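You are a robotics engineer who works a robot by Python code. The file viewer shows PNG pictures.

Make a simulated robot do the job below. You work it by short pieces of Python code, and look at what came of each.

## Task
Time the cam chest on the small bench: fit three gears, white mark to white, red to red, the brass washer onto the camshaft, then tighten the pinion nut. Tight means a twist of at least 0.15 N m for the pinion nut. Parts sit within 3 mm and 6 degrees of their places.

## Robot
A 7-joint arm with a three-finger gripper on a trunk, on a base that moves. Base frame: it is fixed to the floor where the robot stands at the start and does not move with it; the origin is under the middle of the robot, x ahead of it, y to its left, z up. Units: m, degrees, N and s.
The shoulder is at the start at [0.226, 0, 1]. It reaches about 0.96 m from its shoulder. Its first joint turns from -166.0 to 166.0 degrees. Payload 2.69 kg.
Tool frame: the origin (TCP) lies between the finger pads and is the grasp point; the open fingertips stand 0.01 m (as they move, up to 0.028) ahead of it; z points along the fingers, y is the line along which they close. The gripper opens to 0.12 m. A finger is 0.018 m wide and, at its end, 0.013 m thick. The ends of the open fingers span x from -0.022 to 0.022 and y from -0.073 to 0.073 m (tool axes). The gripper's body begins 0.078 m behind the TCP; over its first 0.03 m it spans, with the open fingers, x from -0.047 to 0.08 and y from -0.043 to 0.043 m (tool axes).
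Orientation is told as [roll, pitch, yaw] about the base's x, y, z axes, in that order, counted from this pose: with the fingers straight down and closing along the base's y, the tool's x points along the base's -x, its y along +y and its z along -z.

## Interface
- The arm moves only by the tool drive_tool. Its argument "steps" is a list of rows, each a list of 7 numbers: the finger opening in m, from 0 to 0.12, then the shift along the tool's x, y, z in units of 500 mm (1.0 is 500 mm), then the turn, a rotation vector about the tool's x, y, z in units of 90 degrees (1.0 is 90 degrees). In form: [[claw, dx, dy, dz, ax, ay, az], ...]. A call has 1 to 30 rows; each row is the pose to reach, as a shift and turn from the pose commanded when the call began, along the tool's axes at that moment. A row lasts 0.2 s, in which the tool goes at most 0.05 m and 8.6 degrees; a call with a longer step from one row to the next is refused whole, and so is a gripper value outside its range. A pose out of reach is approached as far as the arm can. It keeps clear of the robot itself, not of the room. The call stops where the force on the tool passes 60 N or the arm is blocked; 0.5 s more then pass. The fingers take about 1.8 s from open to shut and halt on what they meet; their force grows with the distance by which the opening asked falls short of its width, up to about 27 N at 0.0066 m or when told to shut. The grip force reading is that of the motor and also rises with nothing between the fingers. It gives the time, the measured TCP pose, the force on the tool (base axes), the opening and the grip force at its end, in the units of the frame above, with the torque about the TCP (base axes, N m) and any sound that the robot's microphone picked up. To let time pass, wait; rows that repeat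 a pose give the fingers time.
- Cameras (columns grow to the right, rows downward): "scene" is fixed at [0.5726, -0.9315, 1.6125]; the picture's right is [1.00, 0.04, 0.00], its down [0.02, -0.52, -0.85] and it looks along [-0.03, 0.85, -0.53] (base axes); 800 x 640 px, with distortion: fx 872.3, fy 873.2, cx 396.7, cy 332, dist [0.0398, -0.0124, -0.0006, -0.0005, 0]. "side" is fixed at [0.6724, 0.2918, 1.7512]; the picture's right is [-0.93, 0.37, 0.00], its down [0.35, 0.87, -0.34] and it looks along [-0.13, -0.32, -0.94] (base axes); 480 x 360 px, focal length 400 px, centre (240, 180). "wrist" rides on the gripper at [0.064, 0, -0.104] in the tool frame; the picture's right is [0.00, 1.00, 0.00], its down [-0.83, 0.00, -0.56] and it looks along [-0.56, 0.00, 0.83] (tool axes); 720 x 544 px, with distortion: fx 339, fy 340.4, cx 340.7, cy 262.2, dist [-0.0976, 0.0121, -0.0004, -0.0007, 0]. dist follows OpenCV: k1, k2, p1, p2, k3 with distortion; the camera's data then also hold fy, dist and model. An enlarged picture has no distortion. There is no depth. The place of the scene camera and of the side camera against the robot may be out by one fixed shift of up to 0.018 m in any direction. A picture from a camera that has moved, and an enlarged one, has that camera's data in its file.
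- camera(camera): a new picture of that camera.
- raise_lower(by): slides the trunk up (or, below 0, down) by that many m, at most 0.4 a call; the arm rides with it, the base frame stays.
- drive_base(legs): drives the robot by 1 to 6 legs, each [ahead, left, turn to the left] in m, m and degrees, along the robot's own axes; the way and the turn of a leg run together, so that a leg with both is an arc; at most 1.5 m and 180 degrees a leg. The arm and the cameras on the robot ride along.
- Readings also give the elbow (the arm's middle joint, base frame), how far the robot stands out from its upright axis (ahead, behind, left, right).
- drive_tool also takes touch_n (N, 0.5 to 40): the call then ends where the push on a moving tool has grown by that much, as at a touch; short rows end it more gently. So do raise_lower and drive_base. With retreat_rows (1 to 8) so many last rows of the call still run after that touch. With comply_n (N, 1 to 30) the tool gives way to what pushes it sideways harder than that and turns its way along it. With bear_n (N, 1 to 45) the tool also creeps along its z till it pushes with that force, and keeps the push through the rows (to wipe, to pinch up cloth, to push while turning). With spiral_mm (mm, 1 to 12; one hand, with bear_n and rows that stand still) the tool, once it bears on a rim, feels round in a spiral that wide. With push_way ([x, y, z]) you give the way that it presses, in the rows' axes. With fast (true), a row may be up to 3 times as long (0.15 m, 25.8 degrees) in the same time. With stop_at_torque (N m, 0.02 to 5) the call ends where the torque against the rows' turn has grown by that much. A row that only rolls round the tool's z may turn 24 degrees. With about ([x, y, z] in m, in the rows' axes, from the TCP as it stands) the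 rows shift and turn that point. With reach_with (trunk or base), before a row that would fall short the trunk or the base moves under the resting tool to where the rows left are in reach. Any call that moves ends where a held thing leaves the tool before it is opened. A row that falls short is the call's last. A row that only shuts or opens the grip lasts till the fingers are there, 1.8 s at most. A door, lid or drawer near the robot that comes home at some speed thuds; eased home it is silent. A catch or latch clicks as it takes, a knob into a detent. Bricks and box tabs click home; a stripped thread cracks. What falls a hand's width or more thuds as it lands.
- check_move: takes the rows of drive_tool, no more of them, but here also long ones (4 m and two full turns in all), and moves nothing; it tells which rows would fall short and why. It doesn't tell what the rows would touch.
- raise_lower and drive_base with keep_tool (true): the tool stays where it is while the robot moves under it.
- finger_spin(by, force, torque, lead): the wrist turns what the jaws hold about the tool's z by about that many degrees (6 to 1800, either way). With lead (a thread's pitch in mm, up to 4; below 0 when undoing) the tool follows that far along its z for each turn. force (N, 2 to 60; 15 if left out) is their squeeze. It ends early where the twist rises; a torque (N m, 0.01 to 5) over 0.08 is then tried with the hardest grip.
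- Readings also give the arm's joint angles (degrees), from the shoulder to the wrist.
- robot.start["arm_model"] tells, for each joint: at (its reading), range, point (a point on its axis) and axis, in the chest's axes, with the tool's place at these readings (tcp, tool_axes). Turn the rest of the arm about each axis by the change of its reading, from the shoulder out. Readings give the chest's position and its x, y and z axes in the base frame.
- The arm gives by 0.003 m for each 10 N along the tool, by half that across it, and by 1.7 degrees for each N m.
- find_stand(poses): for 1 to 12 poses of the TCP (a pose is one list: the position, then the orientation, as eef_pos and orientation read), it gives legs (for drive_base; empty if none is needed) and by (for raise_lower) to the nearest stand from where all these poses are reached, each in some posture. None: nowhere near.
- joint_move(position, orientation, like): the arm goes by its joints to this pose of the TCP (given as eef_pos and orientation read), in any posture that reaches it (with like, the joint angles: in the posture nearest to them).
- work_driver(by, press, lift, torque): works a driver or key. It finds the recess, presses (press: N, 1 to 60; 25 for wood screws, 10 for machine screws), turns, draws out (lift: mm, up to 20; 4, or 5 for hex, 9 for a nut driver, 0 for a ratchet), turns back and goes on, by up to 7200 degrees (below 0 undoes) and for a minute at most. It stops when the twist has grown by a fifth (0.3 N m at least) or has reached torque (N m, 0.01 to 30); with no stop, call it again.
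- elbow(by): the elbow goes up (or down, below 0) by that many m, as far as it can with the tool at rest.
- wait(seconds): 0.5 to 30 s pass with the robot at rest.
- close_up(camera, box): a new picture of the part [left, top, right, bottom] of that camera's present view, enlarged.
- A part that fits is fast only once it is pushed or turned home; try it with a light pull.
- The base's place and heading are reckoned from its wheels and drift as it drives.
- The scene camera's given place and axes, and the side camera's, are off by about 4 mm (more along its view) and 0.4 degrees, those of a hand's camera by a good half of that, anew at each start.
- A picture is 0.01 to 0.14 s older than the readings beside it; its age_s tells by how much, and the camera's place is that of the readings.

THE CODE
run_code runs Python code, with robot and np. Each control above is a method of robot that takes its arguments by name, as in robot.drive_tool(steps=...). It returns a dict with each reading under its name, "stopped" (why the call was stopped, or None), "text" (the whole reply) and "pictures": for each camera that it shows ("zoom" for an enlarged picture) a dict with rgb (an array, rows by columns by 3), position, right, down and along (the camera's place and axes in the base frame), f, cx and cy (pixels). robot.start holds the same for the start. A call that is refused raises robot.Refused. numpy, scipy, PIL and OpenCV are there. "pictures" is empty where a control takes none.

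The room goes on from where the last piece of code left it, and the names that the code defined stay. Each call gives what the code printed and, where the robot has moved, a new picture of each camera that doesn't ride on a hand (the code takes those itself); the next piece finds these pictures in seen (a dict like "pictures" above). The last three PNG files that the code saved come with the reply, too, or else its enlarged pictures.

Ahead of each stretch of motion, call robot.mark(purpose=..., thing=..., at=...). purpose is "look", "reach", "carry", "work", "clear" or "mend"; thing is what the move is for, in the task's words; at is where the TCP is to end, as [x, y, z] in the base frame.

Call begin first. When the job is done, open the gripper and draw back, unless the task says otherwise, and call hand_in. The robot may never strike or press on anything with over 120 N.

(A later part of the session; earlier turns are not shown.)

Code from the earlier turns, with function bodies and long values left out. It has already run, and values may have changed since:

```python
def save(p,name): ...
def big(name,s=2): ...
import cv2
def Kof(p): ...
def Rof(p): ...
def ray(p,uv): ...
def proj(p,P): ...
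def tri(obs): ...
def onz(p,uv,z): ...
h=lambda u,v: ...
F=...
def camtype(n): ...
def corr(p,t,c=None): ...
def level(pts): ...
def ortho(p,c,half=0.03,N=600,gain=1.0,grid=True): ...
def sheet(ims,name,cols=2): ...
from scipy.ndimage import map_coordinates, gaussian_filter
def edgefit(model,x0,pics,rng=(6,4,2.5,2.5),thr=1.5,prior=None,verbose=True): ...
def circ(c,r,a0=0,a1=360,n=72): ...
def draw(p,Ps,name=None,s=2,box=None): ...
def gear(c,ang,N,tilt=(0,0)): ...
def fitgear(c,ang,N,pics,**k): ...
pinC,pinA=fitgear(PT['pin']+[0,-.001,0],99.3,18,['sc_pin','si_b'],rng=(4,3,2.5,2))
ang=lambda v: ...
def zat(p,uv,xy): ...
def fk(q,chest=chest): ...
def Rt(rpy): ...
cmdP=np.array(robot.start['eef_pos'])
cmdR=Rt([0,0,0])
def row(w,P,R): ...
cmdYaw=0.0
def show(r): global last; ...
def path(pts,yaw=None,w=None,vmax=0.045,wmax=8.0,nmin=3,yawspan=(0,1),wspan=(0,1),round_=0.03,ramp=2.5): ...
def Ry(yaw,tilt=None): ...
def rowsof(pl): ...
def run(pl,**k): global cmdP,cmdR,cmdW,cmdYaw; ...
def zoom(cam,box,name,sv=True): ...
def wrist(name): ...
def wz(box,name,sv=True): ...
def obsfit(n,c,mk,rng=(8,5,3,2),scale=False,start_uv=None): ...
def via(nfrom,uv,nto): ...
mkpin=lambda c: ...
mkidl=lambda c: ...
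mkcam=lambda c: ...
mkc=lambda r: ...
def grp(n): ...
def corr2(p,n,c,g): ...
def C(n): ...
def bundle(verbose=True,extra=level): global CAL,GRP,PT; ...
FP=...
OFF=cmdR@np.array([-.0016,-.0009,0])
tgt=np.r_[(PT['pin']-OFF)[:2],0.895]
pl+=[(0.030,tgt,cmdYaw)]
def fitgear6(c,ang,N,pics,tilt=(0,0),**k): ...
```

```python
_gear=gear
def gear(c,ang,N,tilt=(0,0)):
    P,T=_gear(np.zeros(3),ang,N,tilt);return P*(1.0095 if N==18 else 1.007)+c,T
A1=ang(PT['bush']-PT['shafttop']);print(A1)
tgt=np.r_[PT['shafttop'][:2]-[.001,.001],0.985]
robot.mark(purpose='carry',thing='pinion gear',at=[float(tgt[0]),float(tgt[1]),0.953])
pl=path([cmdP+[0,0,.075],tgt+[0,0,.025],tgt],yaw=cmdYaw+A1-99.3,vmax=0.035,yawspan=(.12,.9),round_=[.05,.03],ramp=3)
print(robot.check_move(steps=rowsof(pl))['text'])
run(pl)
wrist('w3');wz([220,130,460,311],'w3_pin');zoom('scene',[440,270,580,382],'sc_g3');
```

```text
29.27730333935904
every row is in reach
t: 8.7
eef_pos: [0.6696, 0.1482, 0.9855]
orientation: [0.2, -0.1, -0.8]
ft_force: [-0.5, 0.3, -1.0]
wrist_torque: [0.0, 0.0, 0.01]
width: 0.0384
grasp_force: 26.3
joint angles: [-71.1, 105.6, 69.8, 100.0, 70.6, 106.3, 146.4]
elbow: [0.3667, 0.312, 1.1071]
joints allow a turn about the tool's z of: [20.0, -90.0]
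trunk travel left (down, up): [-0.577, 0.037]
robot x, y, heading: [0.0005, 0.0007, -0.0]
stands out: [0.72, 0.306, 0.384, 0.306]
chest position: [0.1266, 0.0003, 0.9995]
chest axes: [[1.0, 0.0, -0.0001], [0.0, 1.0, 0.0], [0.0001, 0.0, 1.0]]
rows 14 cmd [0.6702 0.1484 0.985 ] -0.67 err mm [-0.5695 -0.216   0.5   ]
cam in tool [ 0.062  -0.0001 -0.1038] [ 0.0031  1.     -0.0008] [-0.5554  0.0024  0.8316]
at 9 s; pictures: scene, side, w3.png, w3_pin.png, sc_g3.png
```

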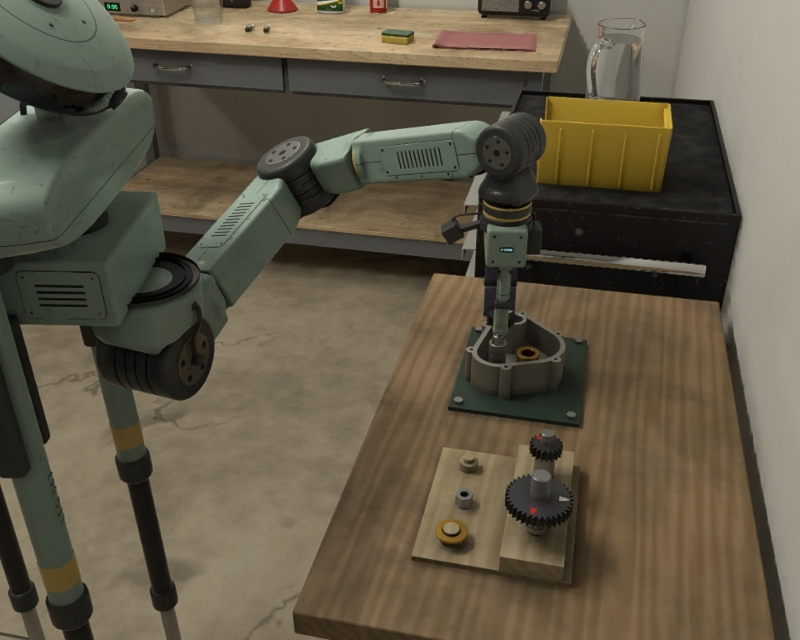

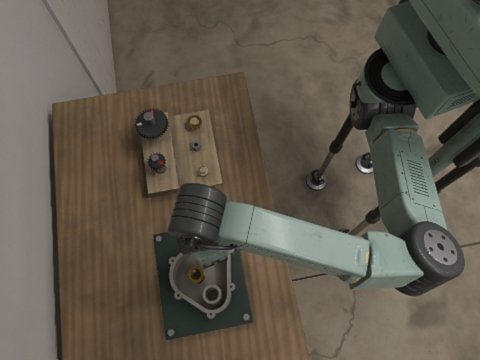

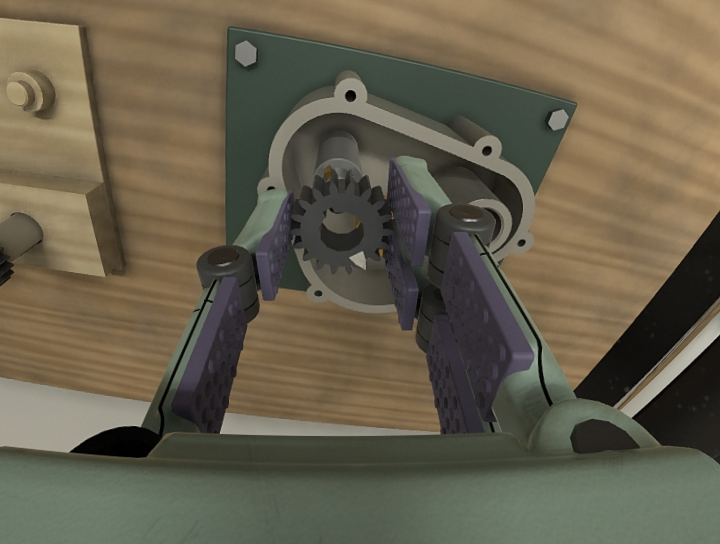

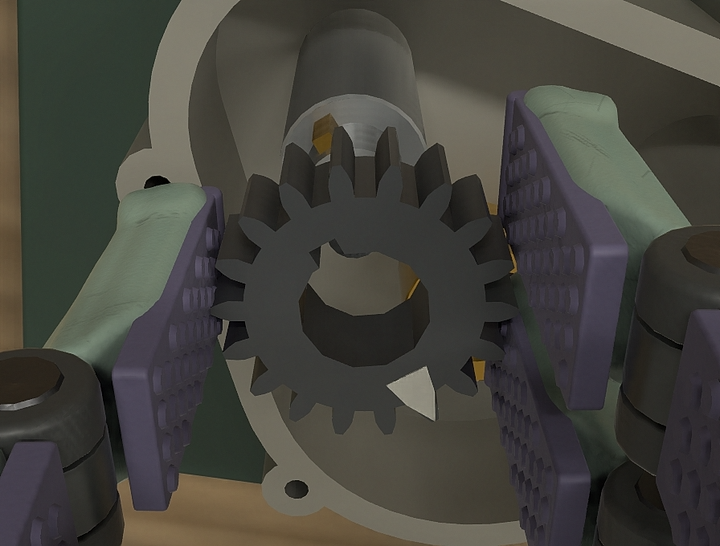

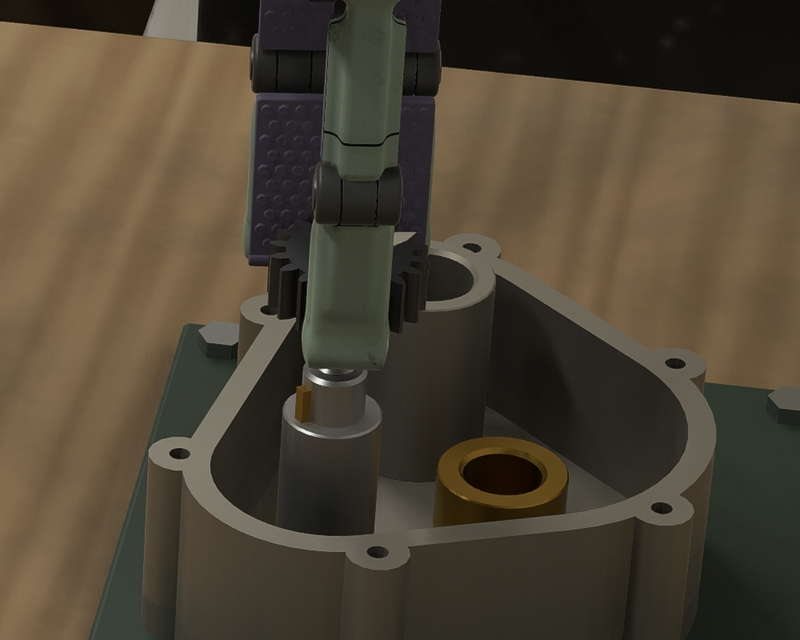

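```python
import io,contextlib
def quiet(f,*a,**k):
    with contextlib.redirect_stdout(io.StringIO()): return f(*a,**k)
def wzat(P,full,name,wd=120,sv=False):
    u,v=proj(C(full),P)[0];ht=wd*544/720
    l=np.clip(u-wd/2,0,720-wd);t=np.clip(v-ht/2,0,544-ht)
    return wz([l,t,l+wd,t+ht],name,sv)
for e in['e1','e2','e4','e5','e6']:
    F[e]=[quiet(obsfit,n,PT[e],mkc(.0026),rng=(3,2,2),start_uv=uv) for n,uv in F[e]]
for e in['e1','e2','e5']:
    wzat(PT[e],'w3','w3_'+e);F[e].append(obsfit('w3_'+e,PT[e],mkc(.0026),rng=(10,5,3,2)))
F['shoulder']=[quiet(obsfit,n,PT['shafttop']-[0,0,.0255],mkc(.0125),rng=(4,3,2)) for n in('sc_shaft','si_shaft')]
g3=PT['shafttop']*[1,1,0]+[0,0,0.9755]
mk=lambda c:gear(c,np.radians(A1),18)
F['pin3']=[obsfit('w3_pin',g3,mk,start_uv=(365,309))]
def vis3(c):
    P,T=mk(c);m=abs(P[:,0]-c[0])>.0115;return P[m],T[m]
F['pin3'].append(obsfit('sc_g3',g3,vis3,rng=(4,3,2)))
bundle()
print(fitgear6(PT['pin3'],A1,18,['w3_pin'],rng=(4,3,2)))
sh=PT['shafttop']
a=draw(C('w3_pin'),[mk(PT['pin3'])[0],circ(PT['shoulder'],.0125)[0],circ(sh,.004)[0]],s=2,box=(150,50,580,450));b=draw(C('sc_g3'),[vis3(PT['pin3'])[0],circ(PT['shoulder'],.0125)[0]],s=3.2,box=(230,200,498.75,450));sheet([a,b],'o1.png')
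print('offset mm',(PT['pin3']-sh)*1000,(PT['pin3']-PT['shoulder'])*1000,'in tool',cmdR.T@(PT['pin3']-cmdP)*1000)
```

```text
n [45] of 72 inl 0.67 med 0.5
w3_e1 [0.6413 0.1567 0.8531] [-1.1772  0.5229 59.6308]
   n [8] of 72 inl 1.0 med 0.12
w3_e2 [0.6571 0.2243 0.9203] [ 0.3136 -0.5496 -9.7139]
   n [40] of 72 inl 0.68 med 0.53
w3_e5 [0.8617 0.1228 0.7791] [ -0.9655   0.087  171.5327]
   n [172] of 180 inl 0.81 med 0.67
w3_pin [0.6735 0.1488 0.9749] [-0.079   0.2618  1.6351]
   n [49] of 102 inl 0.63 med 0.55
sc_g3 [0.669  0.1301 0.9865] [ -0.3653   0.2872 -22.3173]
  res pin3 w3_pin [-0.7833 -3.4889]
  res pin3 sc_g3 [ 2.4477 -1.4182]
  known sc_grip [ 0.5774 -2.9147]
  known sc_grip [0.5457 1.9852]
cost 27.712128653252275 CAL/SIG [-0.03  0.41 -0.48  0.16  0.61  1.05  0.47 -1.35  0.67  0.12 -0.37 -1.   -0.99  0.93 -0.04 -0.07  1.03  1.13 -1.55 -0.41  1.48]
{'w0': array([ 0.4, -0.3,  0.6, -0.2, -0.2,  0.1]), 'w1': array([ 0.1,  0. ,  0.3, -0.5,  0.2,  0. ]), 'w2': array([-0.2,  0.1, -0.1,  0. ,  0.1,  0. ]), 'w3': array([-0.2,  0.2, -0.8,  0.4, -1.3, -1. ])}
camtop [ 0.6981 -0.1788  0.9637] [0.7 0.7 1.8]
idltop [ 0.7157 -0.0853  0.9493] [0.6 0.7 1.8]
pin [ 0.6255 -0.0474  0.8864] [0.5 0.6 1.8]
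nut [ 0.6177 -0.1151  0.8762] [0.5 0.6 1.8]
peg [ 0.6011 -0.1755  0.8781] [0.6 0.6 1.8]
washer [ 0.6013 -0.1755  0.8744] [0.5 0.6 1.8]
shafttop [0.6713 0.1487 0.9559] [0.6 0.7 1.8]
bush [0.7189 0.1756 0.8951] [0.7 0.7 1.9]
bore [0.7009 0.2271 0.9239] [0.7 0.8 1.9]
e1 [0.6336 0.1548 0.9129] [0.5 0.7 1.8]
e2 [0.6596 0.2275 0.9129] [0.6 0.8 1.9]
e4 [0.7654 0.2033 0.913 ] [0.7 0.8 1.9]
e5 [0.7537 0.1337 0.9128] [0.7 0.7 1.9]
e6 [0.6812 0.1115 0.9129] [0.6 0.7 1.8]
b1 [0.6149 0.096  0.8654] [0.5 0.8 1.9]
b2 [0.7718 0.0661 0.8654] [0.7 0.7 1.9]
b3 [0.8089 0.2618 0.8654] [0.8 0.9 1.9]
b4 [0.6518 0.2926 0.8654] [0.7 1.  1.9]
idl [ 0.7157 -0.0851  0.9342] [0.6 0.6 1.8]
cam [ 0.698  -0.1788  0.934 ] [0.7 0.7 1.8]
pin2 [ 0.6246 -0.0473  0.8866] [0.5 1.  2. ]
shoulder [0.6712 0.1487 0.9303] [0.6 0.7 1.8]
pin3 [0.6717 0.1485 0.9768] [0.6 0.6 1.8]
   n [173] of 180 inl 0.94 med 0.24
(array([0.6732, 0.1485, 0.975 ]), np.float64(28.770549266796955), array([ 0.2193, -0.2544]))
offset mm [ 0.326  -0.2399 20.9538] [ 0.4263 -0.2701 46.5366] in tool [-1.4864  0.0623  8.1714]
at 9 s; pictures: o1.png
```

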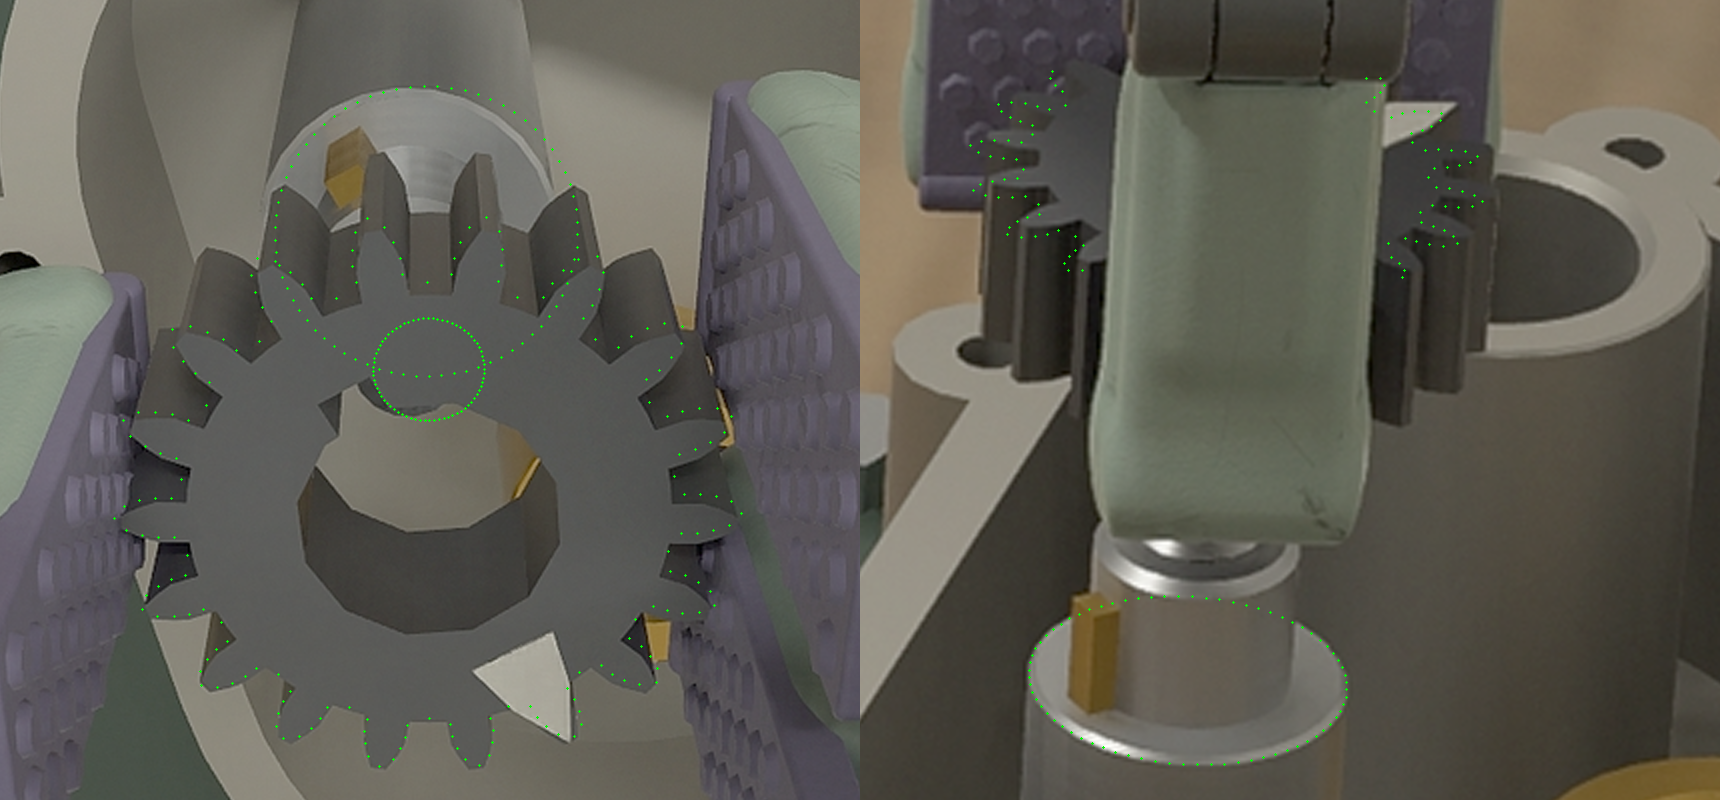

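```python
def coarse(p,P,T,R=20):
    G=gaussian_filter(255*(p['rgb']/255.)**0.7,(1,1,0));gy,gx=np.gradient(G,axis=(0,1))
    uv=proj(p,P);t=proj(p,P+1e-5*T)-uv;t/=np.linalg.norm(t,axis=1)[:,None];n=np.c_[-t[:,1],t[:,0]]
    d=np.array([(a,b) for a in range(-R,R+1) for b in range(-R,R+1)]);H,W=G.shape[:2]
    S=np.round(uv[None]+d[:,None]).astype(int);S[...,0]=np.clip(S[...,0],0,W-1);S[...,1]=np.clip(S[...,1],0,H-1)
    g=gx[S[...,1],S[...,0]]*n[None,:,0,None]+gy[S[...,1],S[...,0]]*n[None,:,1,None]
    sc=np.sqrt(np.linalg.norm(g,axis=2)).sum(1);return d[sc.argmax()]
VIS=[]
def obsfit(n,c,mk,rng=(4,3,2),start_uv=None,R=20,free=True):
    p=C(n);Rm=Rof(p);c=np.array(c,float);c0=c.copy()
    if start_uv is not None:
        o,v=ray(p,start_uv);c=o+v*np.linalg.norm(c-o)
    if R:
        o,v=ray(p,proj(p,c)[0]+coarse(p,*mk(c),R));c=o+v*np.linalg.norm(c-o)
    v=(c-p['position']);v/=np.linalg.norm(v)
    f=lambda x:c+Rm[:,0]*x[0]+Rm[:,1]*x[1]+(v*x[2] if free else 0)
    x=edgefit(lambda x,i:mk(f(x)),[0,0,0] if free else [0,0],[p],rng=rng)
    X=f(x);print(n,X,'shift',(X-c0)@Rm*1000)
    P=mk(X)[0];uv=proj(p,P);m=(uv.max(0)+uv.min(0))/2;w=(uv.max(0)-uv.min(0)).max()*.65+5;s=300/(2*w)
    im=cv2.warpAffine((255*(p['rgb']/255.)**0.7).astype(np.uint8),np.array([[s,0,150-s*m[0]],[0,s,150-s*m[1]]]),(300,300),flags=cv2.INTER_CUBIC)
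    for u in(uv-m)*s+150: cv2.circle(im,(int(round(u[0])),int(round(u[1]))),0,(0,255,0),-1)
    cv2.putText(im,n,(3,14),0,.5,(255,255,0));VIS.append(im)
    return (n,tuple(proj(p,X)[0]))
def vis(name='v.png',cols=4):
    sheet(list(VIS),name,min(cols,len(VIS)));VIS.clear()
for e in['e1','e2','e4','e5','e6']:
    F[e]=[obsfit(n,PT[e],mkc(.00265),start_uv=uv,R=22 if n.startswith('w3') else 4) for n,uv in F[e]]
F['pin3']=[obsfit('w3_pin',g3,mk,start_uv=(365,309)),obsfit('sc_g3',g3,vis3,free=False)]
vis(cols=5)
```

```text
n [72] of 72 inl 1.0 med 0.02
sc_chest [0.635  0.1804 0.8969] shift [ 2.4737  0.3047 30.1659]
   n [72] of 72 inl 1.0 med 0.02
si_c [0.6302 0.1426 0.8391] shift [-1.639  12.9558 73.801 ]
   n [72] of 72 inl 1.0 med 0.02
w0_chest [0.6299 0.1494 0.9154] shift [-5.3855 -1.708  -4.1217]
   n [72] of 72 inl 1.0 med 0.26
w3_e1 [0.634  0.1539 0.915 ] shift [-0.8247  1.3995 -1.4857]
   n [72] of 72 inl 1.0 med 0.01
sc_chest [0.6614 0.2451 0.9024] shift [ 2.5946 -0.224  20.4554]
   n [72] of 72 inl 1.0 med 0.02
si_c [0.6591 0.2217 0.8477] shift [-1.9478 16.6733 63.2747]
   n [72] of 72 inl 1.0 med 0.24
w3_e2 [0.6601 0.2242 0.9153] shift [-3.2727  1.7952 -1.7001]
   n [72] of 72 inl 1.0 med 0.0
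sc_chest [0.7682 0.2201 0.9027] shift [ 3.5106  0.1139 19.5487]
   n [72] of 72 inl 1.0 med 0.01
si_c [0.7718 0.197  0.855 ] shift [-8.5443 16.1324 55.7992]
   n [72] of 72 inl 1.0 med 0.01
w0_chest [0.7652 0.203  0.9133] shift [-0.373   0.004  -0.3129]
   n [72] of 72 inl 1.0 med 0.01
sc_chest [0.7564 0.1487 0.9031] shift [ 3.3724  0.495  17.8267]
   n [72] of 72 inl 1.0 med 0.01
si_c [0.7592 0.1234 0.8589] shift [-9.1743 11.0684 53.3015]
   n [72] of 72 inl 1.0 med 0.25
w3_e5 [0.7512 0.1327 0.9159] shift [-1.0285 -0.2654 -3.8914]
   n [72] of 72 inl 1.0 med 0.01
sc_chest [0.6825 0.1243 0.9044] shift [ 1.849   0.5737 15.2885]
   n [72] of 72 inl 1.0 med 0.04
si_c [0.682  0.0971 0.847 ] shift [-6.3544  9.7302 66.4398]
   n [72] of 72 inl 1.0 med 0.01
w0_chest [0.6782 0.1081 0.9147] shift [-3.4446 -1.5448 -3.1606]
   n [72] of 72 inl 1.0 med 0.02
w1_chest [0.6803 0.1087 0.9147] shift [-0.0563 -1.4424 -3.2127]
   n [168] of 180 inl 0.51 med 1.0
w3_pin [0.6732 0.1486 0.975 ] shift [-0.7834  1.4099  1.4989]
   n [94] of 102 inl 0.9 med 0.29
sc_g3 [0.6729 0.15   0.9768] shift [ 1.7685 -1.4305 -0.2329]
at 9 s; pictures: v.png
```

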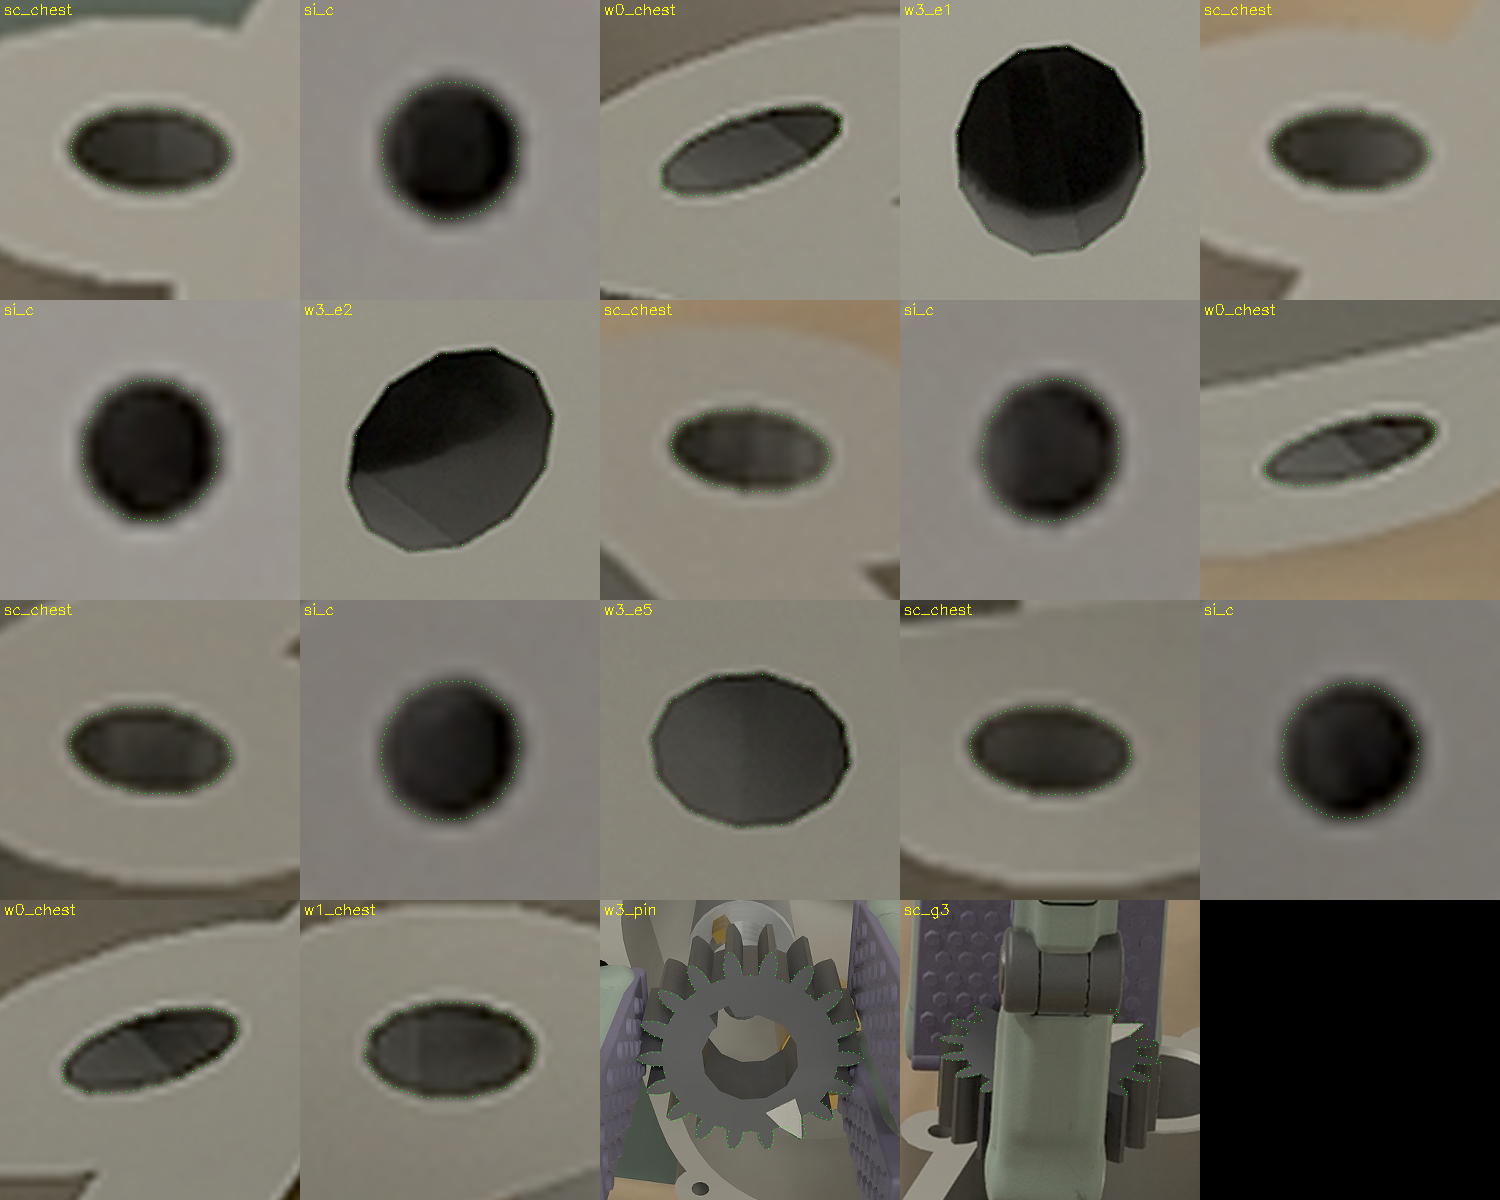

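```python
bundle()
print(fitgear6(PT['pin3'],A1,18,['w3_pin'],rng=(4,3,2)))
sh=PT['shafttop']
a=draw(C('w3_pin'),[mk(PT['pin3'])[0],circ(PT['shoulder'],.0125)[0],circ(sh,.004)[0]],s=2,box=(150,50,580,450));b=draw(C('sc_g3'),[vis3(PT['pin3'])[0],circ(PT['shoulder'],.0125)[0]],s=3.2,box=(230,200,498.75,450));sheet([a,b],'o1.png')
print('offset mm',(PT['pin3']-sh)*1000,(PT['pin3']-PT['shoulder'])*1000,'in tool',cmdR.T@(PT['pin3']-cmdP)*1000)
print('A1',ang(PT['bush']-PT['shoulder']))
key=tri([(C('sc_shaft'),h(368,529)),(C('si_shaft'),h(585,145))])[0];print('key',key,ang(key-PT['shoulder'])+180)
```

```text
known sc_grip [ 0.8632 -2.5061]
  known sc_grip [0.4915 0.6681]
cost 10.898434412074423 CAL/SIG [-0.28  0.7  -0.72 -0.14  0.36  1.2   0.23 -0.88  0.41 -0.13 -0.29 -0.62 -0.46  0.45  0.44  0.23  1.19  1.11 -0.48 -0.62  1.22]
{'w0': array([ 0.7, -0.4,  0.5, -0.3, -0.8, -0.4]), 'w1': array([ 0.1,  0.1, -0.7, -0.3,  0.2, -0.6]), 'w2': array([-0.3,  0. , -0.1, -0. ,  0.1,  0. ]), 'w3': array([-0.3,  0.3,  0.3,  0.2,  0.2,  0.2])}
camtop [ 0.6972 -0.1787  0.9635] [0.7 0.7 1.8]
idltop [ 0.7149 -0.0854  0.9489] [0.6 0.7 1.8]
pin [ 0.6251 -0.0476  0.8859] [0.5 0.6 1.8]
nut [ 0.6172 -0.1153  0.876 ] [0.5 0.6 1.8]
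peg [ 0.6007 -0.1754  0.878 ] [0.6 0.6 1.8]
washer [ 0.6008 -0.1755  0.8743] [0.5 0.6 1.8]
shafttop [0.671  0.1482 0.9549] [0.6 0.7 1.8]
bush [0.7185 0.1747 0.8945] [0.7 0.7 1.9]
bore [0.7006 0.2261 0.9231] [0.7 0.8 1.9]
e1 [0.6334 0.1545 0.9122] [0.5 0.7 1.8]
e2 [0.6599 0.2262 0.9123] [0.6 0.8 1.9]
e4 [0.7648 0.2024 0.9123] [0.7 0.8 1.9]
e5 [0.7533 0.1331 0.9123] [0.7 0.7 1.9]
e6 [0.6808 0.111  0.9123] [0.6 0.7 1.8]
b1 [0.6147 0.0954 0.8649] [0.5 0.8 1.9]
b2 [0.7712 0.0655 0.865 ] [0.7 0.7 1.9]
b3 [0.8085 0.2605 0.865 ] [0.8 0.9 1.9]
b4 [0.6519 0.2912 0.8649] [0.7 1.  1.9]
idl [ 0.715  -0.0852  0.934 ] [0.6 0.6 1.8]
cam [ 0.6971 -0.1787  0.9338] [0.7 0.7 1.8]
pin2 [ 0.6243 -0.0469  0.8856] [0.5 1.  2. ]
shoulder [0.6709 0.1481 0.9294] [0.6 0.7 1.8]
pin3 [0.6724 0.1492 0.976 ] [0.6 0.6 1.8]
   n [174] of 180 inl 0.94 med 0.25
(array([0.6727, 0.1491, 0.9753]), np.float64(28.90773587617874), array([0.131 , 0.0938]))
offset mm [ 1.427   1.0438 21.0375] [ 1.4728  1.1035 46.506 ] in tool [-2.2015  0.8317  9.0485]
A1 29.171499979502745
key [0.6629 0.1436 0.939 ] 29.493490645096898
at 9 s; pictures: o1.png
```

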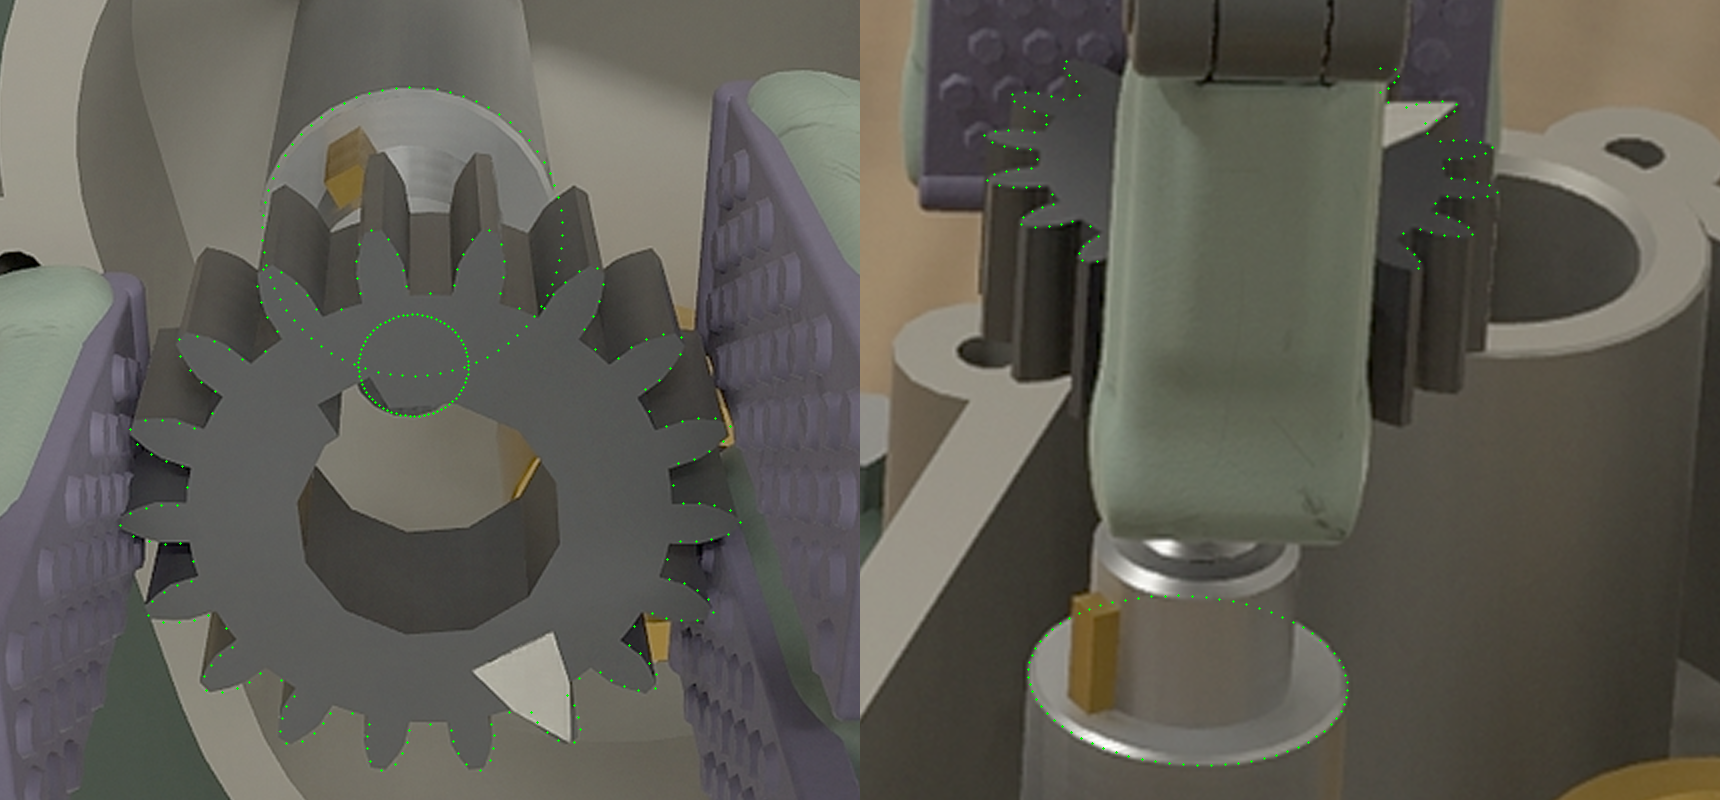

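```python
d=PT['pin3']-PT['shoulder']
tgt=cmdP-np.r_[d[:2],0.0330]
robot.mark(purpose='carry',thing='pinion gear',at=tgt.tolist())
pl=path([np.r_[tgt[:2],cmdP[2]-.009],tgt],yaw=cmdYaw+.35,vmax=0.005,yawspan=(0,.3),round_=.003,ramp=1.5)
run(pl,touch_n=10)
wrist('w4');wz([220,130,460,311],'w4_pin');zoom('scene',[440,270,580,382],'sc_g4');
```

```text
t: 10.6
eef_pos: [0.668, 0.1481, 0.9541]
orientation: [0.2, -0.1, -0.3]
ft_force: [0.1, 1.3, 2.0]
wrist_torque: [0.01, 0.02, 0.02]
width: 0.0384
grasp_force: 26.2
joint angles: [-73.0, 106.4, 74.5, 103.4, 70.4, 100.6, 145.9]
elbow: [0.359, 0.3174, 1.1115]
joints allow a turn about the tool's z of: [30.0, -80.0]
trunk travel left (down, up): [-0.577, 0.037]
robot x, y, heading: [0.0005, 0.0007, -0.0]
stands out: [0.718, 0.306, 0.39, 0.306]
chest position: [0.1255, -0.0008, 1.0012]
chest axes: [[1.0, 0.0, 0.0003], [0.0, 1.0, 0.0], [-0.0003, 0.0, 1.0]]
rows 8 cmd [0.6687 0.1473 0.952 ] -0.32 err mm [-0.6967  0.7875  2.1   ]
cam in tool [ 0.0643 -0.0009 -0.104 ] [0.004  1.     0.0012] [-0.5572  0.0012  0.8304]
at 11 s; pictures: scene, side, w4.png, w4_pin.png, sc_g4.png
```

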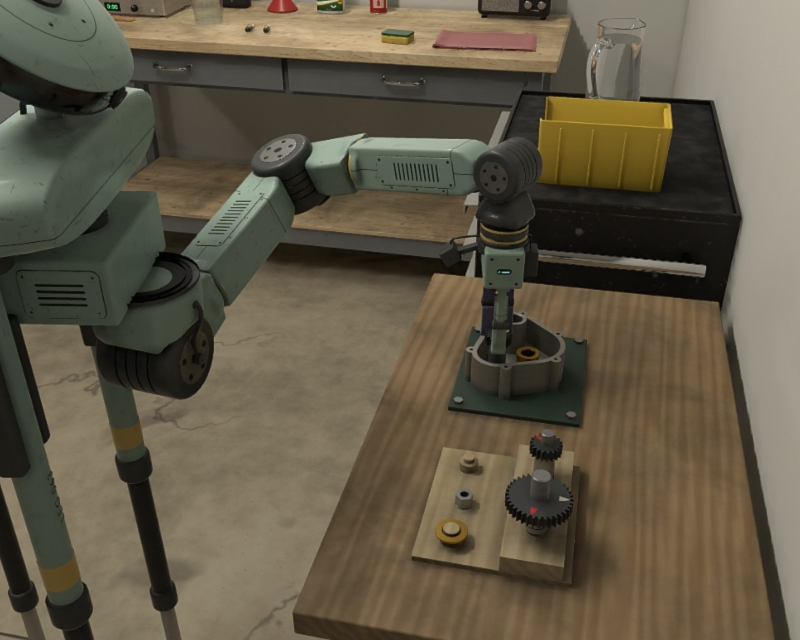

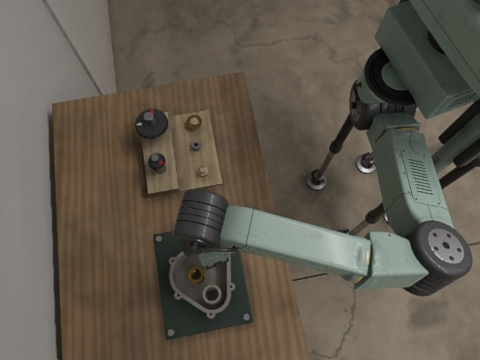

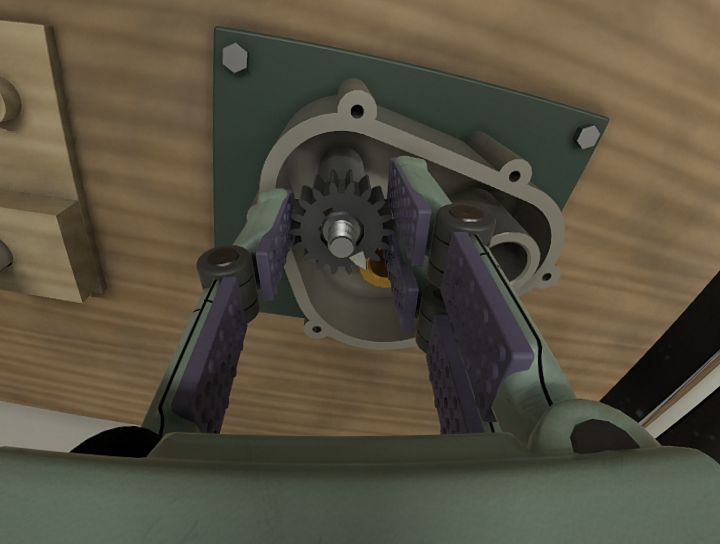

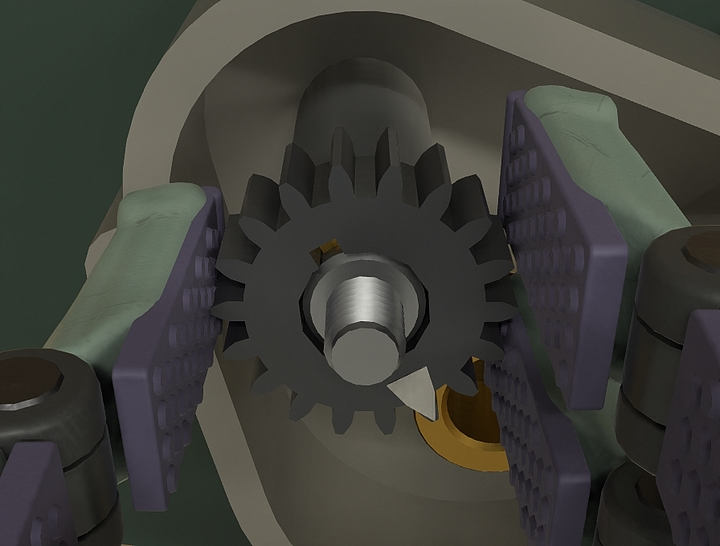

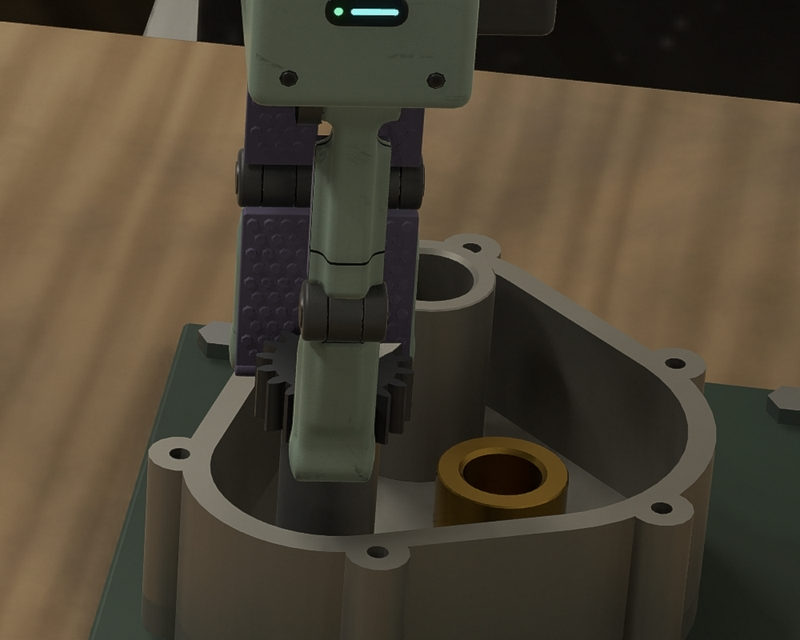

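```python
for e in['e1','e2','e5']:
    wzat(PT[e],'w4','w4_'+e);F[e].append(quiet(obsfit,'w4_'+e,PT[e],mkc(.00268)))
F['shafttop'].append(obsfit('w4_pin',PT['shafttop'],mkc(.0041),R=8))
g4=PT['shoulder']+[0,0,.0145]
F['pin4']=[obsfit('w4_pin',g4,mk,start_uv=(365,309)),obsfit('sc_g4',g4,vis3,free=False,R=8)]
vis(cols=3)
bundle(False)
print(fitgear6(PT['pin4'],A1,18,['w4_pin'],rng=(4,3,2)))
print('offset mm',(PT['pin4']-PT['shoulder'])*1000,(PT['pin4']-PT['shafttop'])*1000,'in tool',cmdR.T@(PT['pin4']-cmdP)*1000)
for k in['cam','camtop','idl','idltop','bush','bore','shoulder','shafttop']:print(k,PT[k])
for yaw0 in(150,170,200):
    r=robot.check_move(steps=[row(.05,cmdP+[0,0,.07],Ry(0)),row(.05,[.685,0,1.03],Ry(yaw0/2)),row(.05,[.697,-.179,1.02],Ry(yaw0)),row(.05,[.697,-.179,.965],Ry(yaw0)),row(.05,[.697,-.179,1.07],Ry(yaw0)),row(.05,[.70,0,1.07],Ry(yaw0-70)),row(.05,[.718,.175,1.05],Ry(yaw0-140)),row(.05,[.718,.175,.975],Ry(yaw0-140))]);print(r['text'])
```

```text
n [71] of 72 inl 0.97 med 0.23
w4_pin [0.6705 0.1479 0.9534] shift [-0.2869 -1.2541  0.9913]
   n [173] of 180 inl 0.97 med 0.26
w4_pin [0.6692 0.1479 0.9442] shift [-0.2302 -1.2636 -1.126 ]
   n [94] of 102 inl 0.93 med 0.25
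sc_g4 [0.6707 0.1482 0.944 ] shift [-0.1858 -0.0718  0.0288]
  known sc_grip [ 0.4748 -1.7664]
  known sc_grip [0.5183 0.9731]
cost 14.406326666455586 CAL/SIG [-0.28  0.71 -0.74 -0.01  0.3   1.41  0.21 -0.99  0.33 -0.06 -0.46 -0.52 -0.6   0.48  0.27  0.43  1.27  1.3  -0.35 -0.45  1.07]
{'w0': array([ 0.5, -0.4,  0.6, -0.1, -0.8, -0.2]), 'w1': array([ 0.1,  0.1, -0.5, -0.1,  0.1, -0.6]), 'w2': array([-0.3,  0. , -0.1,  0. ,  0.1,  0. ]), 'w3': array([-1.6,  0.3,  0.5,  0.1,  0.6,  0.3]), 'w4': array([ 1.5,  0. , -0.5, -0.1, -0.2, -0.1])}
   n [175] of 180 inl 0.95 med 0.25
(array([0.6704, 0.1483, 0.9435]), np.float64(29.46121606769834), array([ 0.0223, -0.0778]))
offset mm [-0.2325 -0.1371 14.6362] [ -0.2493  -0.076  -10.8306] in tool [-1.4775  0.9668  8.0433]
cam [ 0.6969 -0.1781  0.9337]
camtop [ 0.6969 -0.1781  0.9633]
idl [ 0.7146 -0.0847  0.9338]
idltop [ 0.7146 -0.0849  0.9488]
bush [0.7179 0.175  0.8944]
bore [0.7    0.2264 0.923 ]
shoulder [0.6704 0.1484 0.9293]
shafttop [0.6704 0.1483 0.9548]
every row is in reach
every row is in reach
would fall short: row 3, 4, 5, 6 (row 3: joint 6, 7 at its end (1 is at the shoulder); short by 0.069 m and 101.0 degrees; another posture of the arm reaches the last pose; with reach_with the robot looks for a place from which the rows are in reach)
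at 11 s; pictures: scene, side, v.png
```

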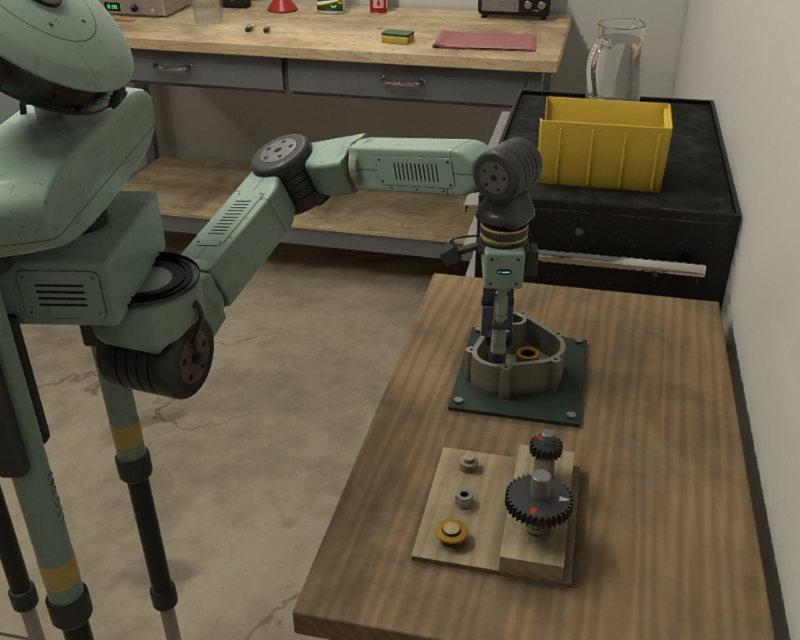

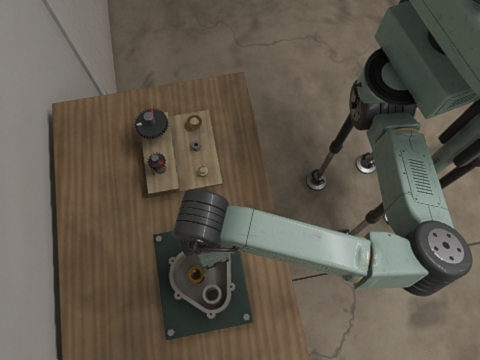

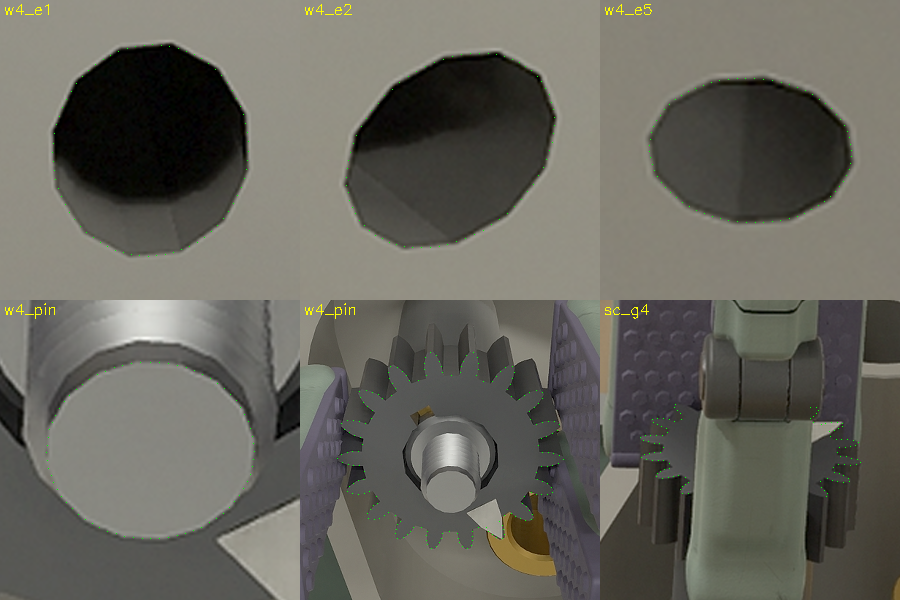

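```python
print('pad centre vs cmd at pick',PT['pin2']-[.62397,-.04813,.895])
OFF=np.array([.0003,.0012,0])
tgt=np.r_[(PT['camtop']-OFF)[:2],0.998]
robot.mark(purpose='clear',thing='pinion gear',at=(cmdP+[0,0,.05]).tolist())
run([(0.05,cmdP,cmdYaw)])
robot.mark(purpose='reach',thing='cam gear',at=[float(tgt[0]),float(tgt[1]),0.965])
pl=path([cmdP+[0,0,.075],tgt+[0,0,.03],tgt],yaw=145,w=0.042,vmax=0.03,yawspan=(.06,.96),wspan=(.3,.8),round_=[.045,.03],ramp=2.5)
print(len(pl),robot.check_move(steps=rowsof(pl))['text'])
run(pl)
wrist('w5');wz([200,90,480,302],'w5_cam');zoom('scene',[470,430,610,542],'sc_g5');
```

```text
pad centre vs cmd at pick [ 0.      0.0015 -0.0094]
t: 11.3
eef_pos: [0.6673, 0.1478, 0.9516]
orientation: [0.2, 0.0, -0.3]
ft_force: [0.7, 0.4, 0.6]
mean force: [-0.1, 0.28, 1.01]
wrist_torque: [0.02, 0.0, -0.01]
width: 0.0504
grasp_force: 0.0
joint angles: [-73.1, 106.2, 74.6, 103.5, 70.5, 100.5, 145.9]
elbow: [0.361, 0.3189, 1.106]
joints allow a turn about the tool's z of: [30.0, -80.0]
trunk travel left (down, up): [-0.577, 0.037]
robot x, y, heading: [0.0005, 0.0007, -0.0]
stands out: [0.718, 0.306, 0.391, 0.306]
chest position: [0.1257, -0.0008, 1.0009]
chest axes: [[1.0, 0.0, 0.0], [0.0, 1.0, 0.0], [0.0, 0.0, 1.0]]
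rows 1 cmd [0.6687 0.1473 0.952 ] -0.32 err mm [-1.3967  0.4875 -0.4   ]
22 every row is in reach
t: 16.0
eef_pos: [0.6959, -0.179, 0.9997]
orientation: [-0.1, -0.5, 144.8]
ft_force: [0.5, 1.4, 0.1]
wrist_torque: [-0.02, -0.01, -0.01]
width: 0.0412
grasp_force: 0.0
joint angles: [-29.5, 115.4, 79.1, 90.6, 64.0, 100.0, -30.6]
elbow: [0.5226, 0.1296, 1.1581]
joints allow a turn about the tool's z of: [200.0, -140.0]
trunk travel left (down, up): [-0.577, 0.037]
robot x, y, heading: [0.0005, 0.0007, -0.0]
stands out: [0.775, 0.306, 0.306, 0.306]
chest position: [0.125, 0.0007, 0.9984]
chest axes: [[1.0, 0.0, 0.0], [0.0, 1.0, 0.0], [0.0, 0.0, 1.0]]
rows 22 cmd [ 0.6966 -0.1793  0.998 ] 145.0 err mm [-0.715   0.2756  1.7   ]
cam in tool [ 0.0648 -0.0007 -0.104 ] [0.004  1.     0.0001] [-0.555   0.0021  0.8319]
at 16 s; pictures: scene, side, w5.png, w5_cam.png, sc_g5.png
```

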